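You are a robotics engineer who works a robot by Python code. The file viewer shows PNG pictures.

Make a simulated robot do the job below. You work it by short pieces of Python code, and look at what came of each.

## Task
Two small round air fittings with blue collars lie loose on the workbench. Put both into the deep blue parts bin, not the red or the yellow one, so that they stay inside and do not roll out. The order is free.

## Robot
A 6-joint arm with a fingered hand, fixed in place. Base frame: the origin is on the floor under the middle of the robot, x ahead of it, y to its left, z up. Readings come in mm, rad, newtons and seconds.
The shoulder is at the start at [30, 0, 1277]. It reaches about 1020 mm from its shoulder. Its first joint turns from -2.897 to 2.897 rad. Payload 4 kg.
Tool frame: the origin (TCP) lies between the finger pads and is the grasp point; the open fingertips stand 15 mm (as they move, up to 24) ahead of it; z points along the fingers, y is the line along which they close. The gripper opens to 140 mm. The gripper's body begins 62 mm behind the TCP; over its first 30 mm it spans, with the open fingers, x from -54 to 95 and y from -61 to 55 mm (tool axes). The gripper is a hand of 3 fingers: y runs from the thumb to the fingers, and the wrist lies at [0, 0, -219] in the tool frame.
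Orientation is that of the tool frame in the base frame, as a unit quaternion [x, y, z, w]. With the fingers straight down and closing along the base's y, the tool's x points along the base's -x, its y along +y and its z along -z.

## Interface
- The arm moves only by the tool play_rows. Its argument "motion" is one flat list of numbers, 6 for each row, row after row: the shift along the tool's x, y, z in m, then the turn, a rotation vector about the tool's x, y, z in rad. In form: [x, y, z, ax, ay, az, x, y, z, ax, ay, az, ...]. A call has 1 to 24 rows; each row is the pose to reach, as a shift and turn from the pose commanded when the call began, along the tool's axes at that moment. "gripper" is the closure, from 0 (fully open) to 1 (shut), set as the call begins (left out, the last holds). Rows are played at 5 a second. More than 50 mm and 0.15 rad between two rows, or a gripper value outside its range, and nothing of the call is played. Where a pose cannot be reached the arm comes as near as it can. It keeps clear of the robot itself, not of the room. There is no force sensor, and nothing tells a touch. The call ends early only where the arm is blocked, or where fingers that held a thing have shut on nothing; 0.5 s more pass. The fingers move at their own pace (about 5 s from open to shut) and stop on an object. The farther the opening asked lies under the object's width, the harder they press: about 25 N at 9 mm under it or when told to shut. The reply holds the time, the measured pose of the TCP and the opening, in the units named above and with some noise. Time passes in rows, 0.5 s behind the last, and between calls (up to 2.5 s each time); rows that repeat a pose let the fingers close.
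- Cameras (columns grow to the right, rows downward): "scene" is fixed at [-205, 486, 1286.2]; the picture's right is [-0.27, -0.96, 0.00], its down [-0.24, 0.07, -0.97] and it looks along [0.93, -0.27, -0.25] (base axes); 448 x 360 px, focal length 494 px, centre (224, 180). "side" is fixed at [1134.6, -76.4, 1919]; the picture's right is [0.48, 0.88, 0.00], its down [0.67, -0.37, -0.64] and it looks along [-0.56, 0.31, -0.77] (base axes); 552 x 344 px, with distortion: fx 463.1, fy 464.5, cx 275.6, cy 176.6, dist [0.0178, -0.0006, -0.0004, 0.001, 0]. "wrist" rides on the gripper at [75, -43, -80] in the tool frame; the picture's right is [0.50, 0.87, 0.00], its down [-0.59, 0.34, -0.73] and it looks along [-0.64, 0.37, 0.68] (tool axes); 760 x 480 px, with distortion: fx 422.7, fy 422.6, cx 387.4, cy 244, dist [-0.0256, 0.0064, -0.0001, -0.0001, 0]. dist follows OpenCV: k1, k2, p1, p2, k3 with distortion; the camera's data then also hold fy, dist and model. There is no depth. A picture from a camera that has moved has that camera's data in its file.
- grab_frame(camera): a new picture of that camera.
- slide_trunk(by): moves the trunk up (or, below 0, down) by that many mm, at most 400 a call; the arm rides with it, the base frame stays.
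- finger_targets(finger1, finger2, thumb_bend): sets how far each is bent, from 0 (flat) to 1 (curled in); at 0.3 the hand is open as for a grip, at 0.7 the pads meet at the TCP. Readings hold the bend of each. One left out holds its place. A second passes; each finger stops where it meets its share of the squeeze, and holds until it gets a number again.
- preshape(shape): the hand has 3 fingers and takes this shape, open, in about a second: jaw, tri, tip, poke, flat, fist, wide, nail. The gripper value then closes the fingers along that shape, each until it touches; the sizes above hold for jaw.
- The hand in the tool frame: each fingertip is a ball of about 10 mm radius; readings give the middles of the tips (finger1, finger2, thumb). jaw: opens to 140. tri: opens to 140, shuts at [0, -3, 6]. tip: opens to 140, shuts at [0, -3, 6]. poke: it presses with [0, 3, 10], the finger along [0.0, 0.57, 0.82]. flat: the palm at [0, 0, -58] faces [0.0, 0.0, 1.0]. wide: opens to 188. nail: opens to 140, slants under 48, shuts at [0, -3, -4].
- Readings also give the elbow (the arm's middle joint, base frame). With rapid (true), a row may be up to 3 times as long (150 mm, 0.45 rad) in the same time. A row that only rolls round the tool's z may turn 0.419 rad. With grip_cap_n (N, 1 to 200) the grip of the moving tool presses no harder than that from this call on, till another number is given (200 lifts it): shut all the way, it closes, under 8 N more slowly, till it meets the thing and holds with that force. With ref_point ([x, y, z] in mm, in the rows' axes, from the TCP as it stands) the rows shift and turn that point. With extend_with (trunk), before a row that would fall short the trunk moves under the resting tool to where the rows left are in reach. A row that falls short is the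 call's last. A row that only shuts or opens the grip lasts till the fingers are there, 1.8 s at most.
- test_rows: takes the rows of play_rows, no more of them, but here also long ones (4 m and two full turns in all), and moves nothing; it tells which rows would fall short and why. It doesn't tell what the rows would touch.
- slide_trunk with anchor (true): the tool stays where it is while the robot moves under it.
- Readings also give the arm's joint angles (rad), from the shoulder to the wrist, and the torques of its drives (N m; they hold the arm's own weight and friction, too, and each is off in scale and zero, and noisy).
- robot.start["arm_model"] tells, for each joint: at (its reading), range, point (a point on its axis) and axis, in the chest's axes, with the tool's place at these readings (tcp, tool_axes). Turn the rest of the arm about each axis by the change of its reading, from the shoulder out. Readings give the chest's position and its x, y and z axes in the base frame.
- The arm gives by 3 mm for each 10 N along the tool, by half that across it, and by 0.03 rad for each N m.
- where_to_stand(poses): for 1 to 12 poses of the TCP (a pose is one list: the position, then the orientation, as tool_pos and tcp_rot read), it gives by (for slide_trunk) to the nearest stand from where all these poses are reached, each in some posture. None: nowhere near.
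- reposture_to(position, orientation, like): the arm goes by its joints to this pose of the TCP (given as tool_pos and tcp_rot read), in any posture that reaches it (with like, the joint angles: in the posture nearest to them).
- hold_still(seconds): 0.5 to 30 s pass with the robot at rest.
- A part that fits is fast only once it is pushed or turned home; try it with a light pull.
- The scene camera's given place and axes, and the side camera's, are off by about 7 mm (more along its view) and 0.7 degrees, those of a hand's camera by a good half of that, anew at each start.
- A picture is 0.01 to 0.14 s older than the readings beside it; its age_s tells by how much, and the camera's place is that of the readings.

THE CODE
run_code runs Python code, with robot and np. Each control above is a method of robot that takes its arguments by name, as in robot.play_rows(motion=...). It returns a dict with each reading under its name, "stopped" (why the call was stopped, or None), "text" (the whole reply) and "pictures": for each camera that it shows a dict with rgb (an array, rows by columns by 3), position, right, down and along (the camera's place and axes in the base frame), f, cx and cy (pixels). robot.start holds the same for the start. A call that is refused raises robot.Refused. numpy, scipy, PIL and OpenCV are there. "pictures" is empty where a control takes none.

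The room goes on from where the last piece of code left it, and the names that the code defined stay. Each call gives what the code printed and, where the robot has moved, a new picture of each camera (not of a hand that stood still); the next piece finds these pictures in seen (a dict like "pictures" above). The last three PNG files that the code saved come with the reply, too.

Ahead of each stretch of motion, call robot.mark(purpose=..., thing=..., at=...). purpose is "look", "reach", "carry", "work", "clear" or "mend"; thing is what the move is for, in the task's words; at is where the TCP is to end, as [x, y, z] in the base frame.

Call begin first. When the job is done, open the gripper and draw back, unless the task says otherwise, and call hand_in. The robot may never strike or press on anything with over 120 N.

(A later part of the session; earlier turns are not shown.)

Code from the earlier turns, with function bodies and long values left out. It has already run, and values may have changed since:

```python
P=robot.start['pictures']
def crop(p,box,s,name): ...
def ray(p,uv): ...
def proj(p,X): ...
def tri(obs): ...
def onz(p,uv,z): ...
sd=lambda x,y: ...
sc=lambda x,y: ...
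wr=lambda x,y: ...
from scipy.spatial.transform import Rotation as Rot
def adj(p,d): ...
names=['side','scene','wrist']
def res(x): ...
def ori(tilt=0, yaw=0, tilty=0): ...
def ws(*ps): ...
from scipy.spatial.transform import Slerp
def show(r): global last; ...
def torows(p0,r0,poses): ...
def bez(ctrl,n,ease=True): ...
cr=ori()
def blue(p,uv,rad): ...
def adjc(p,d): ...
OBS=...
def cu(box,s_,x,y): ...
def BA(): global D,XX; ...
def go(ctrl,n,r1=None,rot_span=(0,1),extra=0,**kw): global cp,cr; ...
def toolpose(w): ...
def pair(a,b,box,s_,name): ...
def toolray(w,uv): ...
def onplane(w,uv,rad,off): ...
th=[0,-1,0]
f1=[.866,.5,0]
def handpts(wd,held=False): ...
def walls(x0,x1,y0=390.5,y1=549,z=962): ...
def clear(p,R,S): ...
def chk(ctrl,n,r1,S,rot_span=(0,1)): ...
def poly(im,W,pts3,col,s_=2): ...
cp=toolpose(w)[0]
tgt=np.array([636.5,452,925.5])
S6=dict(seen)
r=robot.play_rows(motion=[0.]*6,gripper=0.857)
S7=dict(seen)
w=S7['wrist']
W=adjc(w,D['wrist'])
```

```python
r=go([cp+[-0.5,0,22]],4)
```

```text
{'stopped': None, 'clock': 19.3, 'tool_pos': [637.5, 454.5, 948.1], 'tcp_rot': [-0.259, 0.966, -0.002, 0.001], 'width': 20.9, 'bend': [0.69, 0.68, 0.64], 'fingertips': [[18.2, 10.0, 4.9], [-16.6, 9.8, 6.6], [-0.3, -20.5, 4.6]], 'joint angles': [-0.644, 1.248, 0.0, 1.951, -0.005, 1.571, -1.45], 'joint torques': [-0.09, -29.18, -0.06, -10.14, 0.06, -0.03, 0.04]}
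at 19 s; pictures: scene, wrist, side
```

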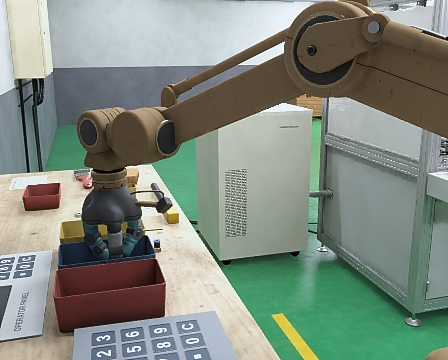

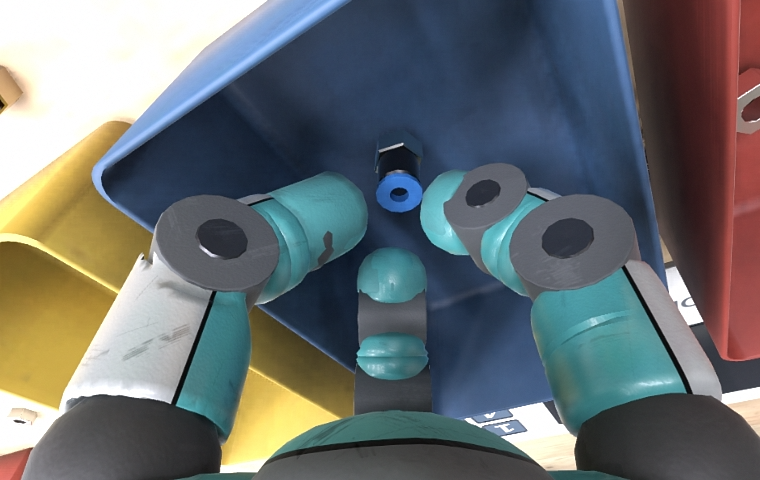

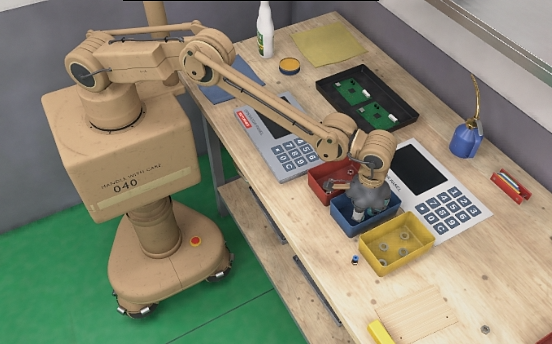

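```python
S8=dict(seen);w=S8['wrist'];W=adjc(w,D['wrist']);print(toolpose(w)[0])
print([onz(W,np.array(q,float),960.5).round(1)[:2].tolist() for q in[(112,199),(152,226),(262,309),(356,375),(350,0),(617,0),(660,270),(500,409)]])
print('f1 kn',onplane(w,(568,238),f1,11),'dip',onplane(w,(484,194),f1,11),onplane(w,(526,183),f1,11),'thumb',onplane(w,(222,238),th,11))
print('A in bin',onz(W,np.array([399.,194]),927.5))
def handpts(wd,held=False):
    rt=10+wd/2;S=[]
    for a in(-90,30,150):
        e=np.array([np.cos(np.radians(a)),np.sin(np.radians(a)),0]);n=np.cross([0,0,1],e);z=np.array([0,0,1.])
        rk=np.interp(wd,[12,21,36],[37,43,50] if a==-90 else [33,46,50]);rd=np.interp(wd,[12,21,36],[21,32,38])
        ch=[e*rt+z*(5 if a==-90 else 6),e*rd-7*z,e*rk-26*z,e*41-64*z];rr=[10,10.5,11.5,13]
        for i in range(3):
            for t in np.linspace(0,1,6):S.append(list(ch[i]*(1-t)+ch[i+1]*t)+[rr[i]*(1-t)+rr[i+1]*t])
        for c,rad in([(ch[2],11)]+([] if a==-90 else [(ch[1],9.5)])):
            for b in np.radians(range(0,360,20)):
                for sg in(-1,1):S.append(list(c+sg*11*n+rad*(np.cos(b)*e+np.sin(b)*z))+[0])
    for a in range(0,360,15):S.append([43*np.cos(np.radians(a)),43*np.sin(np.radians(a)),-72,13])
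    S.append([80,-46,-85,20])
    if held:S.append([0,0,15,9])
    return np.array(S)
B=np.array([729.5,365.8,918.8])
for tl in(20,23,26):
  for wd in(24,28):
    for off in(0,2.5):
        R=ori(tl);p=B-[0,off,0]-R.apply([0,0,6]);print(tl,wd,off,p.round(1),np.round(clear(p,R,handpts(wd)),1))
```

```text
[635.5674556  454.01950578 947.98967542]
[[670.3, 398.2], [669.8, 407.8], [671.0, 445.3], [670.7, 493.4], [605.4, 391.7], [571.8, 410.9], [571.8, 482.4], [636.8, 549.2]]
f1 kn [ 45.8 -25.1] dip [32.5 -4.8] [42.  -6.6] thumb [ 42.8 -23.7]
A in bin [630.18046783 452.53639284 927.5       ]
20 24 0 [729.5 363.7 924.4] [0.  0.2]
20 24 2.5 [729.5 361.2 924.4] [0.  0.2]
20 28 0 [729.5 363.7 924.4] [ 0.  -0.5]
20 28 2.5 [729.5 361.2 924.4] [ 0.  -0.5]
23 24 0 [729.5 363.5 924.3] [ 0.  -0.9]
23 24 2.5 [729.5 361.  924.3] [ 1.5 -0.9]
23 28 0 [729.5 363.5 924.3] [ 0.  -1.7]
23 28 2.5 [729.5 361.  924.3] [ 0.8 -1.7]
26 24 0 [729.5 363.2 924.2] [ 0.  -1.9]
26 24 2.5 [729.5 360.7 924.2] [ 2.5 -1.9]
26 28 0 [729.5 363.2 924.2] [ 0.  -2.8]
26 28 2.5 [729.5 360.7 924.2] [ 1.8 -2.8]
at 19 s; pictures: none, as the robot has not moved
```

```python
BOX=walls(460,560,389.5)+walls(571,673,389.5)+walls(698,798,389.5)
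cp=toolpose(w)[0]
RB=ori(23);pB=B-[0,4.5,0]-RB.apply([0,0,6]);hov=pB-RB.apply([0,0,32]);print(pB,hov)
ctrl=[[cp[0],cp[1],1030],[690,385,1040],hov-RB.apply([0,0,65]),hov]
chk(ctrl,14,RB,handpts(28),(.15,.8))
robot.mark(purpose='reach',thing='second air fitting with blue collar',at=[float(x) for x in pB])
ps,u=bez([cp]+ctrl,14);sl=Slerp([0,1],Rot.concatenate([cr,RB]))
assert min(clear(p,sl(float(np.clip((x-.15)/.65,0,1))),handpts(28))[0] for p,x in zip(ps,u))>2
print(robot.test_rows(motion=torows(cp,cr,[(hov,RB),(pB+[0,3,0],RB)]))['text'])
r=go(ctrl,14,RB,(.15,.8),gripper=0.8)
```

```text
[729.5        358.95561323 924.32302912] [729.5        346.45221712 953.77918443]
[4, 6, 13, 21, 29, 36, 42, 43, 40, 36, 31, 25, 20, 16]
every row is in reach
fingertips at the last pose, as now bent (base frame): [[712.0, 374.0, 923.0], [747.0, 375.0, 922.0], [730.0, 347.0, 911.0]]
{'stopped': None, 'clock': 22.6, 'tool_pos': [728.9, 347.7, 954.7], 'tcp_rot': [0.001, 0.98, 0.198, -0.001], 'width': 27.5, 'bend': [0.63, 0.62, 0.62], 'fingertips': [[20.9, 11.7, 4.9], [-21.7, 12.2, 5.8], [-0.6, -25.3, 6.2]], 'joint angles': [-0.36, 1.23, 0.0, 2.005, 0.375, 1.436, -1.236], 'joint torques': [0.02, -28.65, 0.15, -10.93, 0.44, -0.14, 0.06]}
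at 23 s; pictures: scene, wrist, side
```

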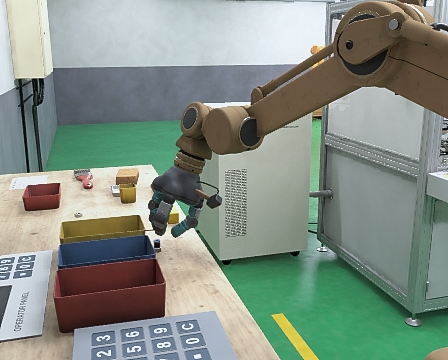

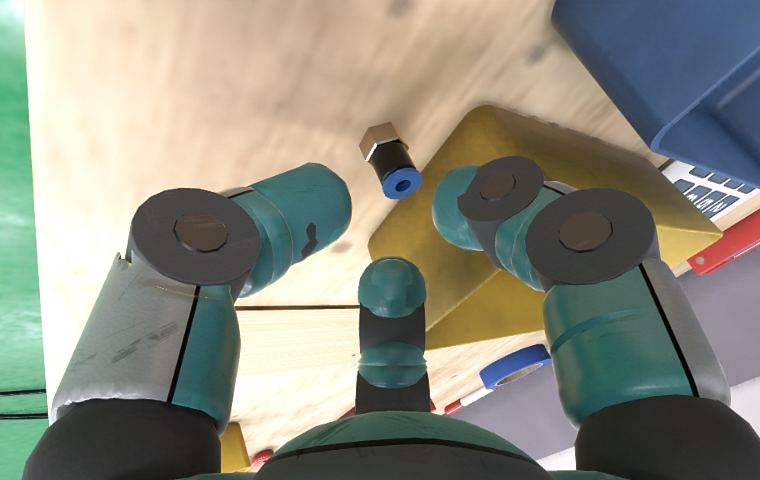

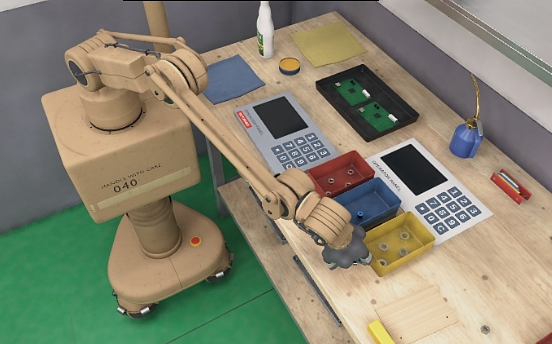

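```python
S9=dict(seen);w=S9['wrist'];print(toolpose(w)[0]);print(proj(adjc(w,D['wrist']),XX['B top']))
crop(w,(345,110,445,210),8,'a.png')
OBS['B top'].append(('wrist',w,np.array([402.,185.]),1.5))
BA()
W=adjc(w,D['wrist'])
print('yellow foot',[onz(W,np.array(q,float),XX['knot2'][2]).round(1) for q in[(460,121),(377,229)]])
for Wc in(W,w):print(onz(Wc,np.array([402.,185.]),XX['B top'][2]))
crop(S9['scene'],(130,165,230,265),10,'b.png')
```

```text
[730.00704875 346.65568411 954.23824877]
[403.50339101 181.39991443]
12.042929585212406 {'side': array([-0.6172,  0.5146, -3.1612, -0.0041, -0.0018,  0.0019]), 'scene': array([ 0.2654,  1.0165, -4.8935, -0.0005, -0.0026,  0.007 ]), 'wrist': array([-1.2274, -3.6898, -2.5881, -0.0048,  0.0029,  0.0027])}
A top [463.2 287.8 924.3] [1.7 1.3 2. ]
B top [729.7 364.1 924.9] [1.9 1.3 1.8]
blue near-left [582.8 390.2 959.7] [2.1 1.6 2.1]
blue near-right [676.2 390.5 961.1] [2.2 1.6 2.1]
blue far-left [579.  545.8 960.4] [2.6 1.8 2.3]
blue far-right [676.1 546.5 961. ] [2.3 1.9 2.3]
yel near-left [702.5 390.4 960. ] [2.3 1.7 2.2]
yel near-right [794.4 389.7 961.2] [2.4 1.8 2.2]
yel far-left [700.7 546.4 958.9] [2.3 1.9 2.3]
yel far-right [795.7 545.9 960.7] [2.4 2.  2.3]
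red near-right [556.9 391.1 960.2] [2.  1.5 2.1]
red near-left [463.3 389.2 959.7] [2.5 1.6 2.3]
knot1 [485.7 330.2 900.8] [1.7 1.3 2.1]
knot2 [684.5 344.2 901.4] [2.  1.4 2. ]
A3 top [507.4 325.1 924.9] [2.2 1.4 2.2]
panel [428.6 323.3 922. ] [1.6 1.3 2.2]
yellow foot [array([714.2, 393.5, 901.4]), array([783.1, 394.6, 901.4])]
[729.99868099 364.23768942 924.86463993]
[734.30334524 367.96247005 924.86463993]
at 23 s; pictures: a.png, b.png
```

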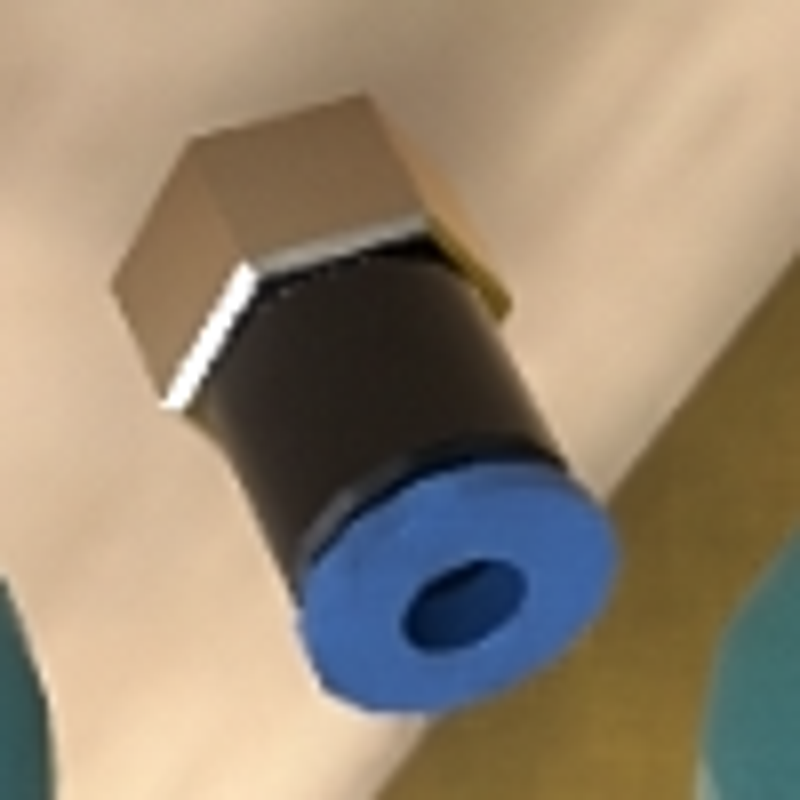

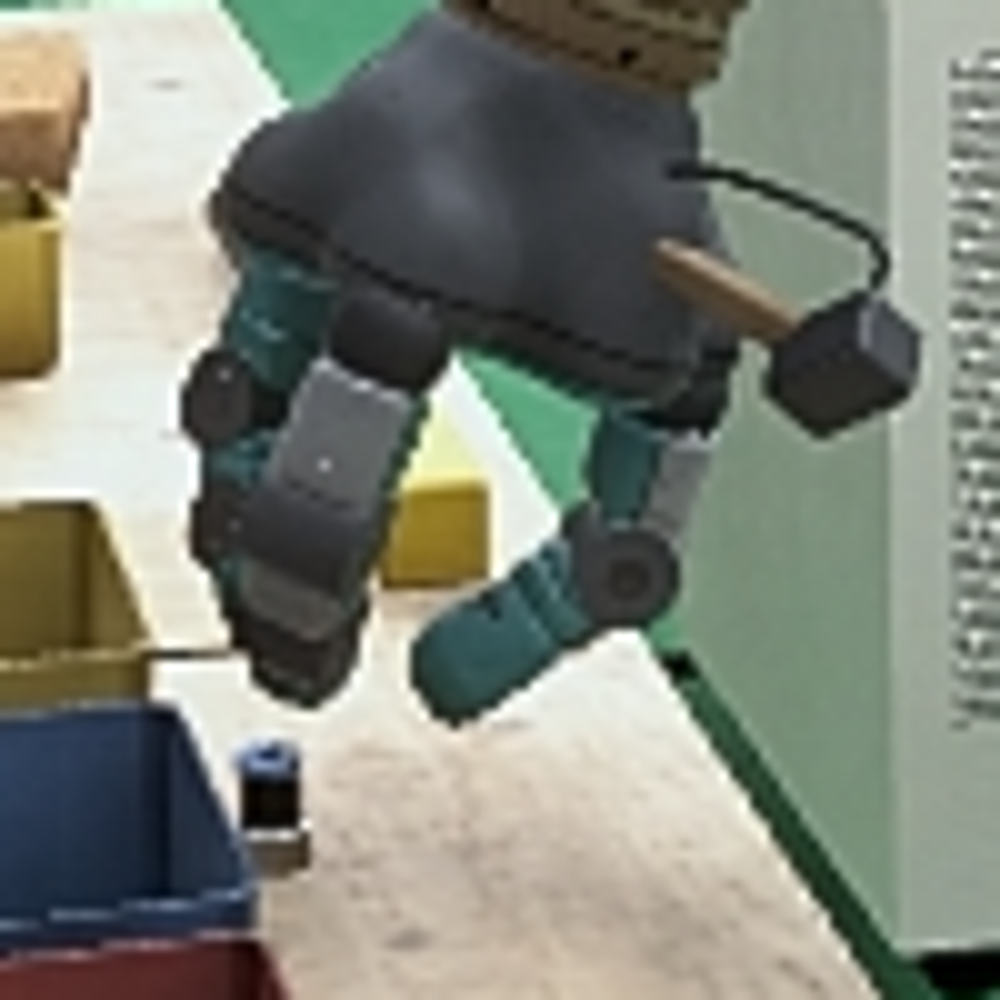

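```python
cp=toolpose(w)[0]
r=go([[730.3,358.8,924.8]],5)
S10={c:robot.grab_frame(camera=c)['pictures'][c] for c in names}
print(toolpose(S10['wrist'])[0])
crop(S10['wrist'],(300,170,500,340),5,'a.png')
crop(S10['scene'],(125,185,215,275),10,'b.png')
```

```text
{'stopped': None, 'clock': 23.9, 'tool_pos': [730.3, 359.4, 924.7], 'tcp_rot': [0.002, 0.98, 0.197, 0.0], 'width': 28.1, 'bend': [0.63, 0.62, 0.62], 'fingertips': [[20.9, 11.7, 4.9], [-21.7, 12.2, 5.8], [0.0, -23.3, 5.3]], 'joint angles': [-0.374, 1.297, 0.0, 2.025, 0.374, 1.431, -1.22], 'joint torques': [-0.82, -28.71, -0.19, -9.9, 0.46, -0.08, 0.07]}
[730.11262711 356.90914638 925.46463376]
at 24 s; pictures: scene, wrist, side, a.png, b.png
```

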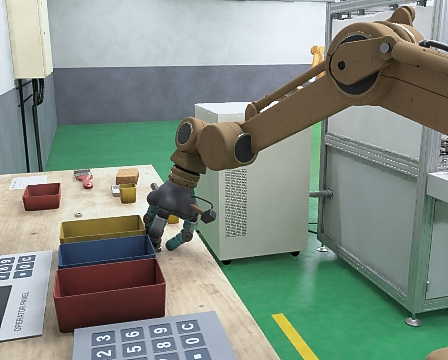

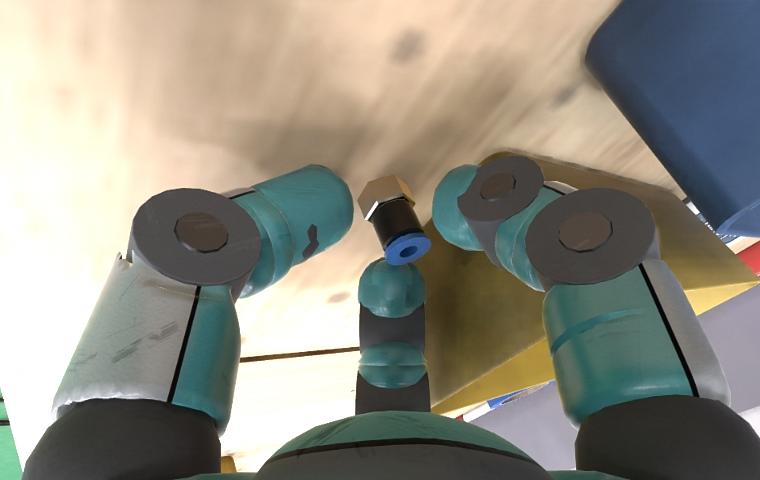

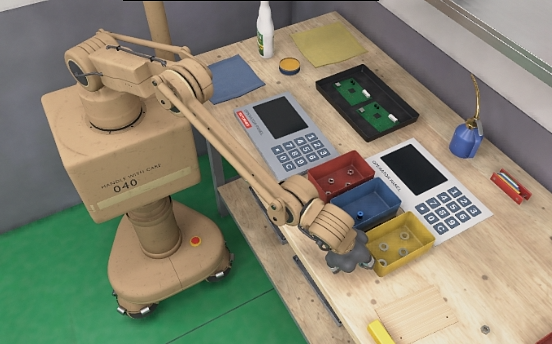

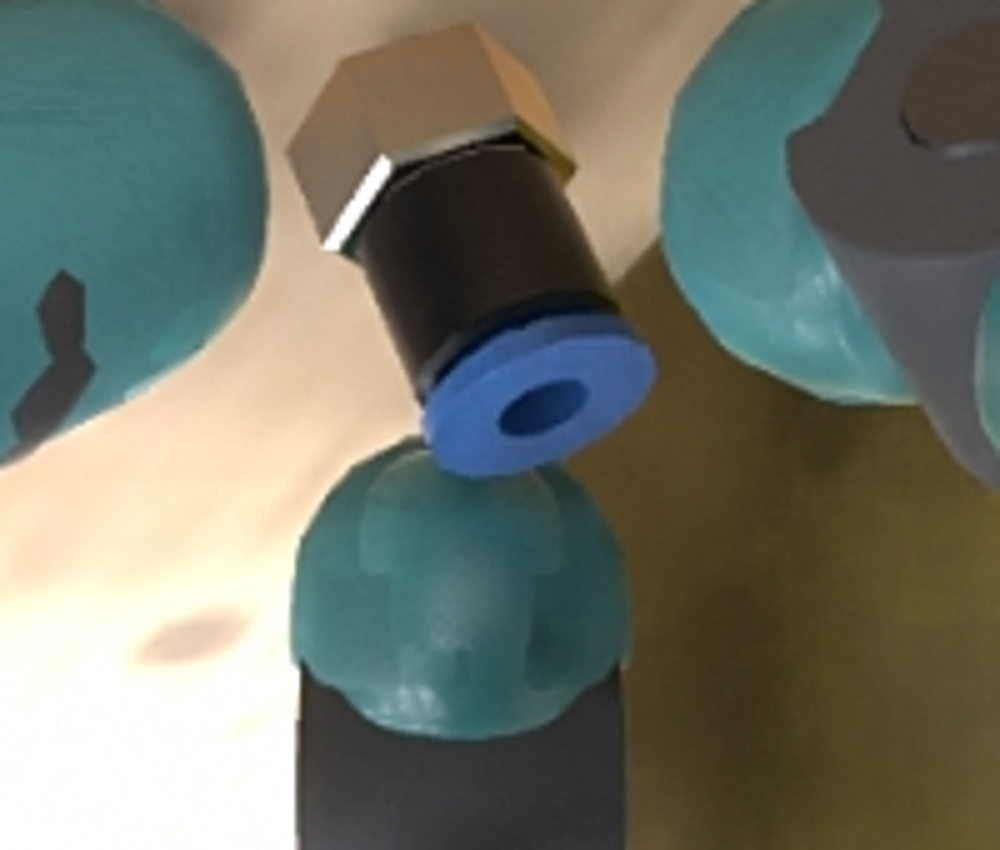

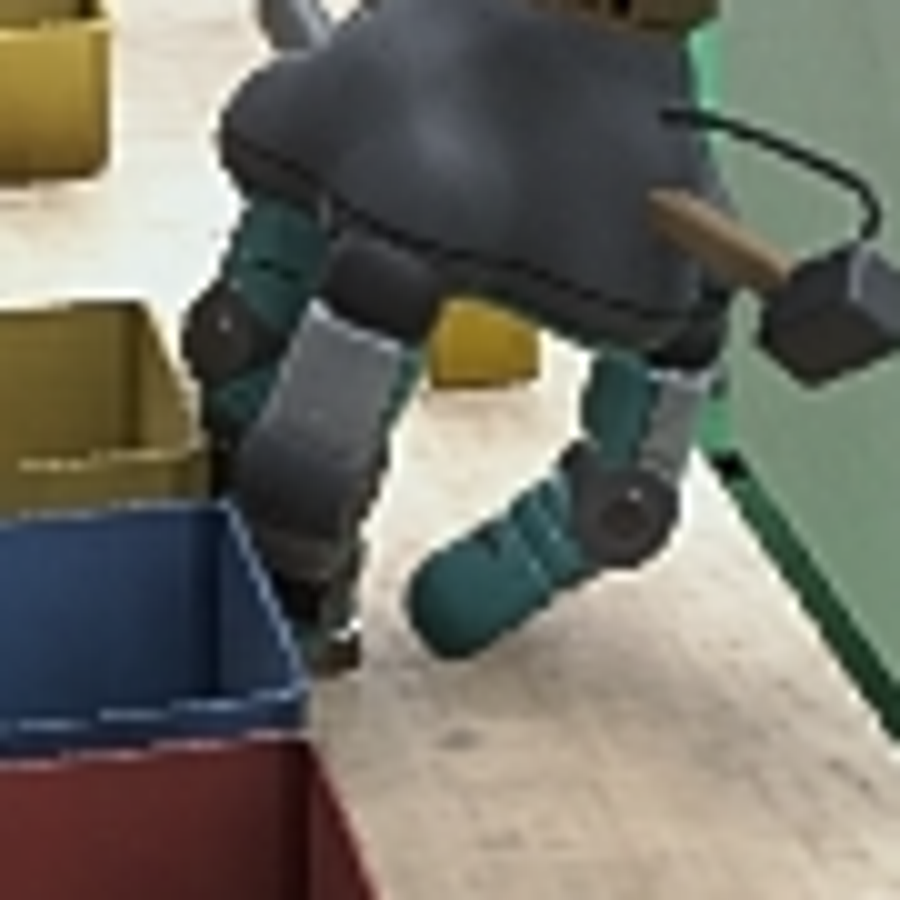

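```python
r=go([cp+[-0.3,2,-2]],4,extra=2,gripper=1.0,grip_cap_n=10)
```

```text
{'stopped': None, 'clock': 26.6, 'tool_pos': [730.3, 361.9, 923.4], 'tcp_rot': [0.001, 0.98, 0.198, -0.002], 'width': 13.8, 'bend': [0.67, 0.63, 0.67], 'fingertips': [[13.4, 8.1, 7.7], [-12.5, 6.9, 8.7], [0.2, -12.9, 4.1]], 'joint angles': [-0.377, 1.304, 0.0, 2.025, 0.374, 1.429, -1.218], 'joint torques': [0.08, -28.71, -0.77, -10.21, 0.36, -0.07, 0.02]}
at 27 s; pictures: scene, wrist, side
```

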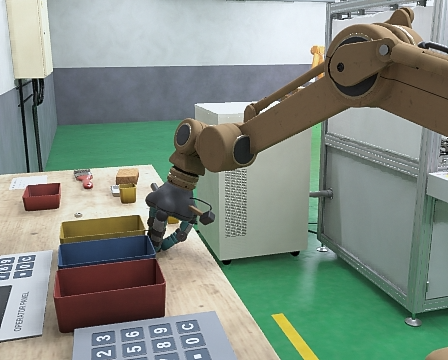

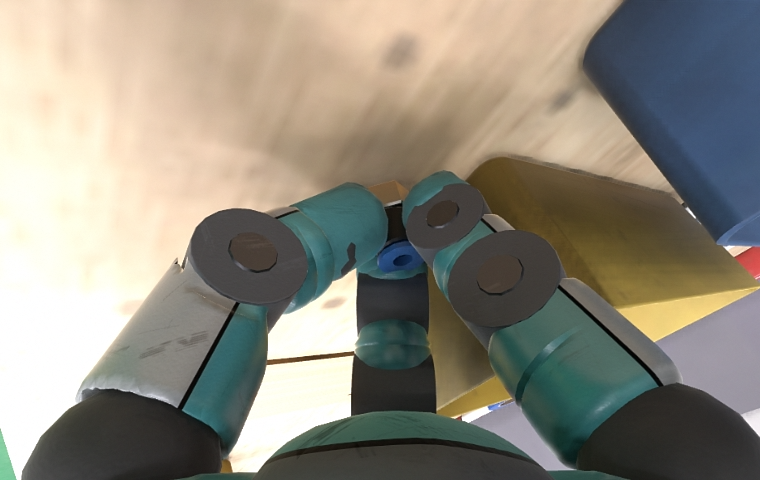

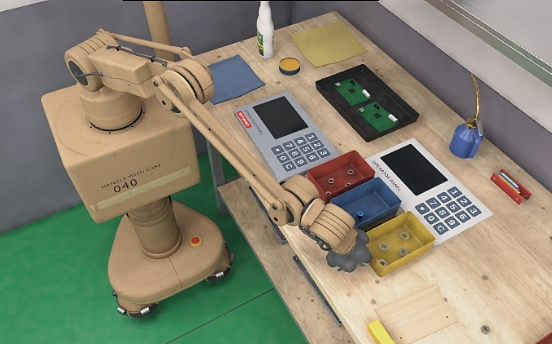

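```python
S11=dict(seen)
BOX0=walls(460,560,389.5)+walls(571,672.5,389.5,550)+walls(698,798,389.5)
BOX=walls(571,672.5,389.5,550)+[([622,444,900],[638,461,928])]
H=handpts(22);H13=handpts(13,True);out=[]
for yaw in(0,10,20,30):
  for tl in(5,12,18,23):
    for ty in(-10,0,10):
      R=ori(tl,yaw,ty);best=None
      for z in range(926,950,2):
        c=[(min(clear(np.array([x,495,z]),R,H)[0],clear(np.array([x,495,z]),R,H13)[0]),x) for x in range(612,640,1)]
        if max(c)[0]>=3:best=(z,max(c)[1],round(float(max(c)[0]),1));break
      out.append((best,yaw,tl,ty))
for o in sorted([o for o in out if o[0]])[:30]:print(o)
crop(S11['wrist'],(320,160,480,300),6,'a.png')
```

```text
((944, 625, 4.3), 30, 12, -10)
((944, 632, 3.1), 20, 18, 0)
((946, 620, 3.3), 20, 12, -10)
((946, 622, 3.1), 0, 18, 0)
((946, 625, 4.5), 30, 5, -10)
((946, 627, 4.0), 30, 18, -10)
((946, 628, 3.2), 10, 18, 0)
((946, 629, 3.0), 30, 23, -10)
((946, 631, 3.2), 20, 12, 0)
((946, 631, 3.8), 30, 5, 0)
((946, 632, 3.1), 20, 23, 0)
((946, 638, 3.2), 30, 5, 10)
((948, 619, 3.2), 0, 23, 0)
((948, 620, 3.7), 20, 5, -10)
((948, 622, 4.1), 0, 12, 0)
((948, 622, 4.6), 20, 18, -10)
((948, 626, 3.1), 10, 5, 0)
((948, 627, 4.0), 10, 12, 0)
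((948, 628, 3.2), 10, 23, 0)
((948, 630, 3.2), 30, 12, 0)
((948, 630, 3.9), 20, 5, 0)
at 27 s; pictures: a.png
```

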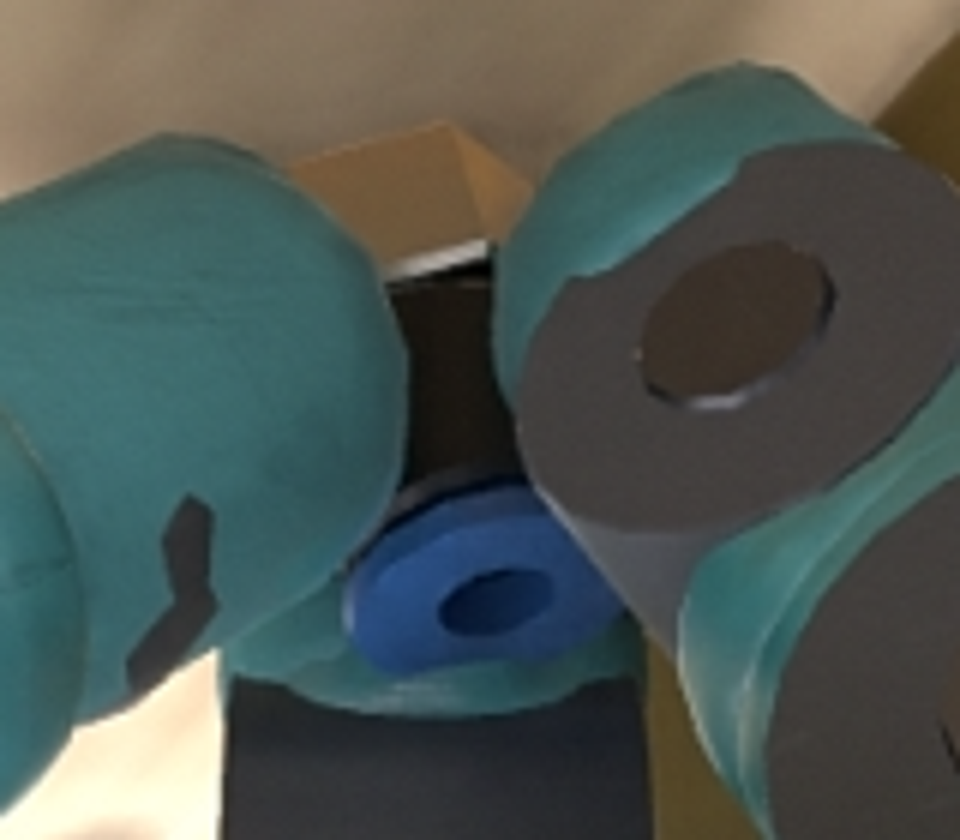

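```python
BOX=walls(570,672.5,389.5,550)+[([622,444,900],[638,461,928])]
H=handpts(19);H[H[:,3]==0,3]=1e-3
def inside(p,R,S):
    c=R.apply(S[:,:3])+p;k=c[:,2]<961
    return (c[k,0]>572).all() and (c[k,0]<670.5).all()
for yaw,tl,ty in[(0,18,0),(20,18,0),(20,12,0),(25,12,0),(30,12,0),(30,12,-5),(30,8,0),(30,18,0),(30,12,-10)]:
    R=ori(tl,yaw,ty);row=[]
    for z in(929,933,937,941,944):
        c=max([(clear(np.array([x,497,z]),R,H)[0] if inside(np.array([x,497,z]),R,H) else -1,x) for x in np.arange(612,640,.5)])
        row.append((z,float(c[1]),round(float(c[0]),1)))
    print(yaw,tl,ty,row)
cp=toolpose(S11['wrist'])[0];print(cp)
BOX=BOX0
RD=ori(12,30,-5);ctrl=[cp+[0,-35,85],[695,385,1065],[630,480,1035],[630,487,992]]
chk(ctrl,15,RD,H13,(.2,.9))
print(robot.test_rows(motion=torows(cp,cr,[(ctrl[-1],RD),([630,497,930],RD)]))['text'])
```

```text
0 18 0 [(929, 639.5, -1.0), (933, 639.5, -1.0), (937, 639.5, -1.0), (941, 621.5, 1.4), (944, 621.5, 2.6)]
20 18 0 [(929, 639.5, -1.0), (933, 639.5, -1.0), (937, 633.0, 0.1), (941, 630.5, 3.1), (944, 631.0, 5.2)]
20 12 0 [(929, 639.5, -1.0), (933, 628.5, -0.9), (937, 628.0, 0.8), (941, 629.0, 2.3), (944, 629.5, 4.4)]
25 12 0 [(929, 630.5, -0.9), (933, 630.0, 0.9), (937, 629.5, 2.6), (941, 630.0, 3.8), (944, 631.0, 5.4)]
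30 12 0 [(929, 631.5, 2.3), (933, 631.0, 3.4), (937, 630.5, 3.9), (941, 630.5, 4.1), (944, 630.0, 4.6)]
30 12 -5 [(929, 630.0, 0.9), (933, 629.5, 2.1), (937, 628.5, 3.8), (941, 628.0, 5.3), (944, 627.5, 5.8)]
30 8 0 [(929, 631.0, 2.7), (933, 631.0, 2.8), (937, 630.5, 3.9), (941, 630.5, 4.1), (944, 630.0, 5.0)]
30 18 0 [(929, 632.5, 1.8), (933, 632.0, 2.6), (937, 630.5, 3.8), (941, 630.5, 4.1), (944, 630.0, 4.6)]
30 12 -10 [(929, 628.0, -0.9), (933, 627.5, 0.7), (937, 627.0, 2.5), (941, 625.0, 4.9), (944, 624.0, 7.2)]
[728.0844989  360.43063041 923.67043055]
[10, 13, 16, 19, 24, 29, 38, 46, 48, 47, 45, 43, 38, 33, 29]
every row is in reach
fingertips at the last pose, as now bent (base frame): [[616.0, 500.0, 922.0], [639.0, 512.0, 922.0], [638.0, 488.0, 921.0]]
at 27 s; pictures: scene, wrist, side
```

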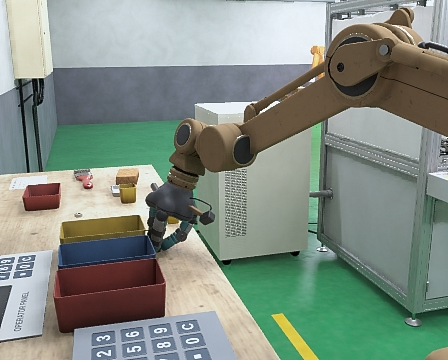

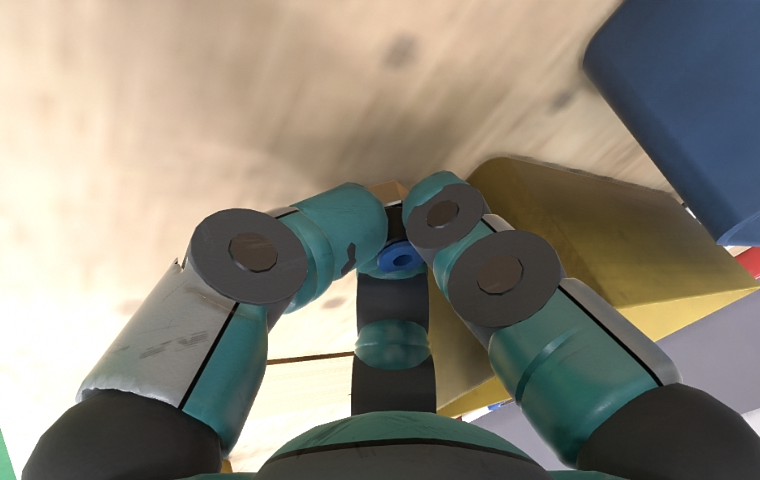

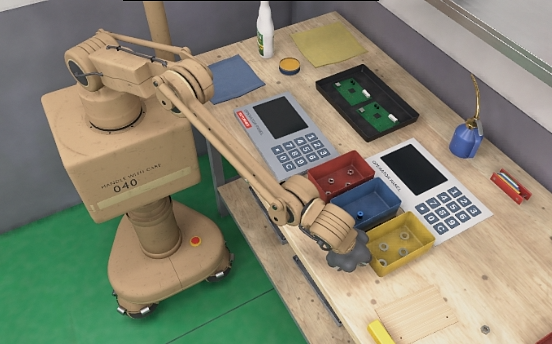

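```python
cp=np.array([729.6,361,923.4])
RD=ori(12,30);ctrl=[cp+[0,-35,80],[695,385,1050],[631,482,1030],[631,488,988]]
chk(ctrl,15,RD,H13,(.2,.9))
robot.mark(purpose='carry',thing='second air fitting with blue collar',at=[631,497,932])
r=go(ctrl,15,RD,(.2,.9))
```

```text
[9, 12, 15, 18, 21, 24, 31, 38, 39, 39, 39, 37, 33, 29, 26]
{'stopped': None, 'clock': 30.1, 'tool_pos': [629.8, 488.9, 987.4], 'tcp_rot': [-0.256, 0.961, 0.102, 0.027], 'width': 13.7, 'bend': [0.67, 0.68, 0.67], 'fingertips': [[12.8, 6.6, 8.0], [-12.0, 7.5, 6.2], [0.0, -13.3, 5.4]], 'joint angles': [-0.637, 1.15, 0.0, 1.948, 0.171, 1.445, -1.466], 'joint torques': [0.56, -29.35, -0.49, -11.37, 0.29, -0.18, 0.05]}
at 30 s; pictures: scene, wrist, side
```

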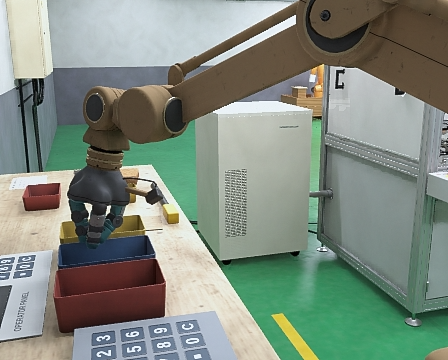

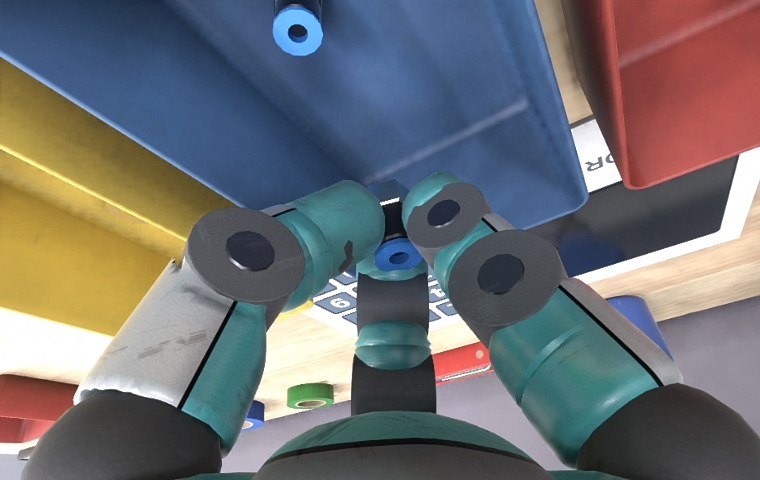

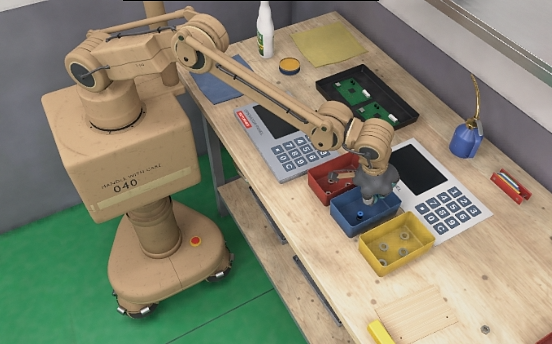

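```python
S12=dict(seen);w=S12['wrist'];W=adjc(w,D['wrist']);t=toolpose(w)[0];print(t)
E=np.array([onz(W,np.array(q,float),960.5) for q in[(0,50),(240,201),(529,0),(582,192),(560,214)]]);print(E.round(1))
print('A',onz(W,np.array([297.,32]),927.5))
xc=(E[:2,0].mean()+E[2:4,0].mean())/2;print(xc)
assert abs(xc-621.3)<4
cp=t
r=go([[xc+9.7,497,932]],6)
```

```text
[627.28667249 488.37079174 985.68163899]
[[668.2 403.8 960.5]
 [666.8 467.3 960.5]
 [571.9 454.6 960.5]
 [571.7 533.6 960.5]
 [581.  542.9 960.5]]
A [629.34301678 449.27461202 927.5       ]
619.6425554183736
{'stopped': None, 'clock': 31.8, 'tool_pos': [631.6, 497.2, 932.0], 'tcp_rot': [-0.256, 0.961, 0.102, 0.027], 'width': 14.4, 'bend': [0.68, 0.69, 0.67], 'fingertips': [[13.3, 7.2, 7.7], [-12.0, 7.5, 6.2], [0.6, -14.5, 5.1]], 'joint angles': [-0.644, 1.262, 0.0, 2.004, 0.171, 1.443, -1.459], 'joint torques': [0.42, -28.7, -0.12, -11.0, 0.22, -0.11, 0.01]}
at 32 s; pictures: scene, wrist, side
```

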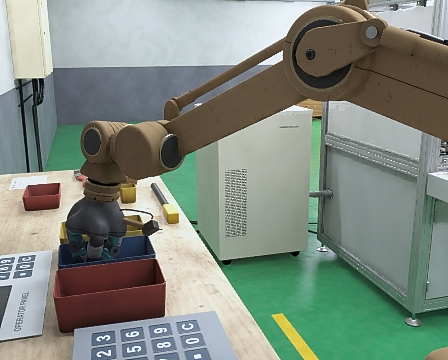

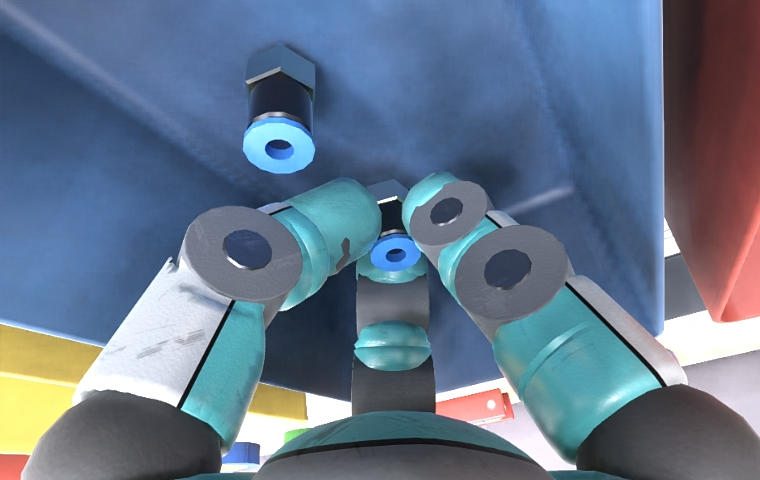

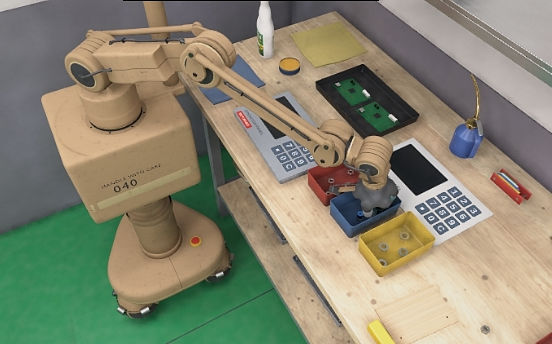

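```python
robot.mark(purpose='clear',thing='second air fitting with blue collar',at=[600,430,1080])
r=robot.play_rows(motion=[0.]*6,gripper=0.86);show(r)
```

```text
{'stopped': None, 'clock': 33.1, 'tool_pos': [631.6, 497.3, 932.1], 'tcp_rot': [-0.256, 0.961, 0.102, 0.027], 'width': 19.4, 'bend': [0.69, 0.69, 0.64], 'fingertips': [[17.2, 9.4, 5.7], [-16.1, 8.7, 5.7], [0.1, -18.5, 4.5]], 'joint angles': [-0.644, 1.26, 0.0, 2.004, 0.171, 1.443, -1.459], 'joint torques': [-0.02, -29.58, -0.08, -10.64, 0.26, -0.19, -0.01]}
at 33 s; pictures: scene, wrist, side
```

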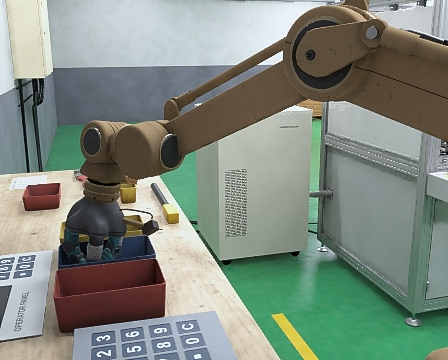

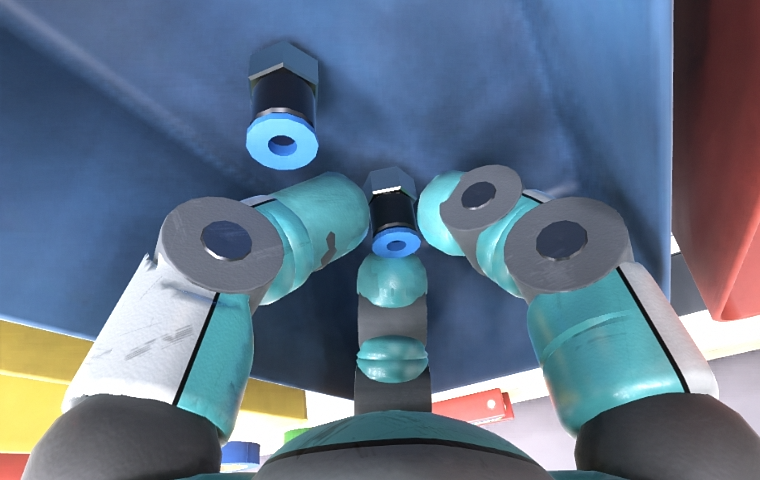

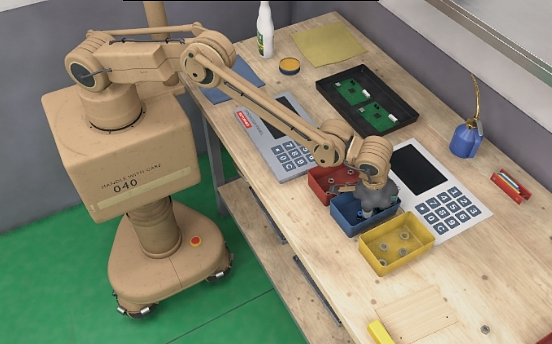

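```python
r=go([cp+[0,-1,30],cp+[0,-6,58]],6)
assert r['stopped'] is None
robot.mark(purpose='clear',thing='deep blue parts bin',at=[560,370,1090])
r=go([cp+[0,-10,60],[560,370,1090]],18,ori(5,30),gripper=0.0,grip_cap_n=200)
F={c:robot.grab_frame(camera=c)['pictures'][c] for c in names}
pair(P['side'],F['side'],(260,130,440,290),4,'a.png')
```

```text
{'stopped': None, 'clock': 34.7, 'tool_pos': [631.6, 490.5, 991.0], 'tcp_rot': [-0.256, 0.961, 0.102, 0.027], 'width': 20.1, 'bend': [0.69, 0.69, 0.64], 'fingertips': [[17.2, 9.4, 5.7], [-17.0, 10.2, 6.3], [0.9, -19.9, 4.9]], 'joint angles': [-0.637, 1.159, 0.0, 1.925, 0.171, 1.445, -1.466], 'joint torques': [0.51, -28.37, -0.28, -11.01, 0.24, -0.11, -0.04]}
{'stopped': None, 'clock': 38.8, 'tool_pos': [563.7, 370.9, 1091.2], 'tcp_rot': [-0.26, 0.964, 0.044, 0.01], 'width': 140.1, 'bend': [0.29, 0.3, 0.3], 'fingertips': [[69.5, 40.1, 6.2], [-70.1, 40.1, 6.1], [-0.3, -80.2, 5.2]], 'joint angles': [-0.579, 0.702, 0.0, 2.012, 0.079, 1.524, -1.52], 'joint torques': [0.74, -22.95, -0.31, -10.66, 0.17, 0.0, -0.03]}
at 39 s; pictures: scene, wrist, side, a.png
```

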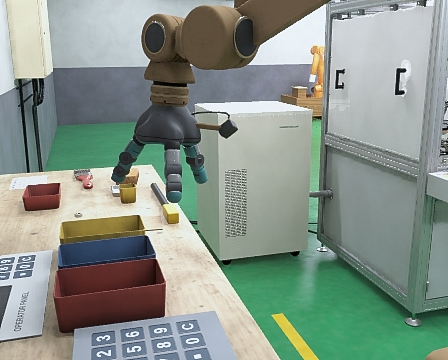

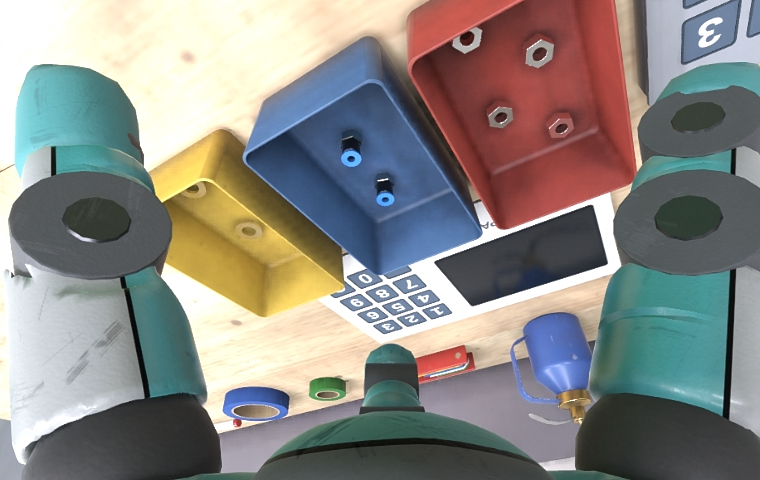

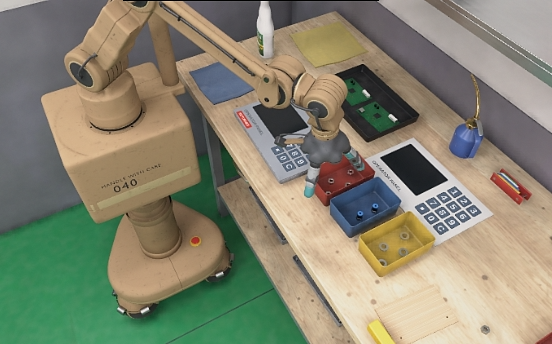

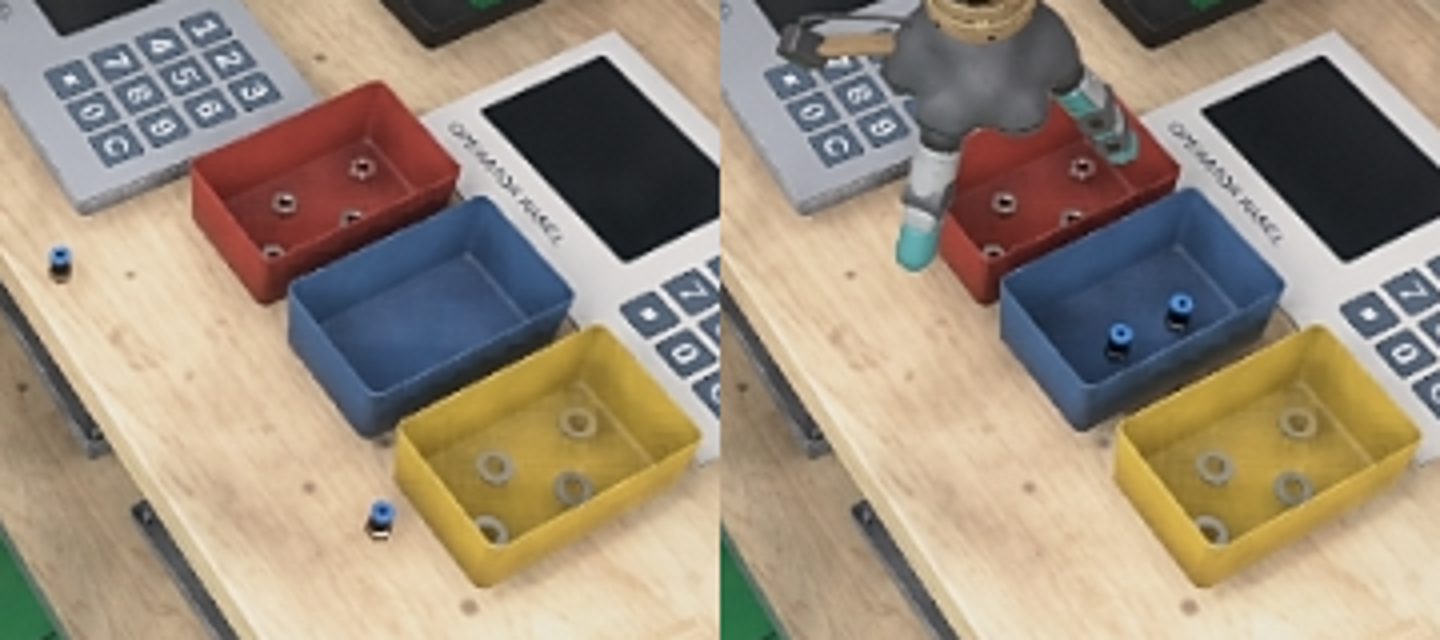

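Request:
hand_in()

```text
Handed in.
```

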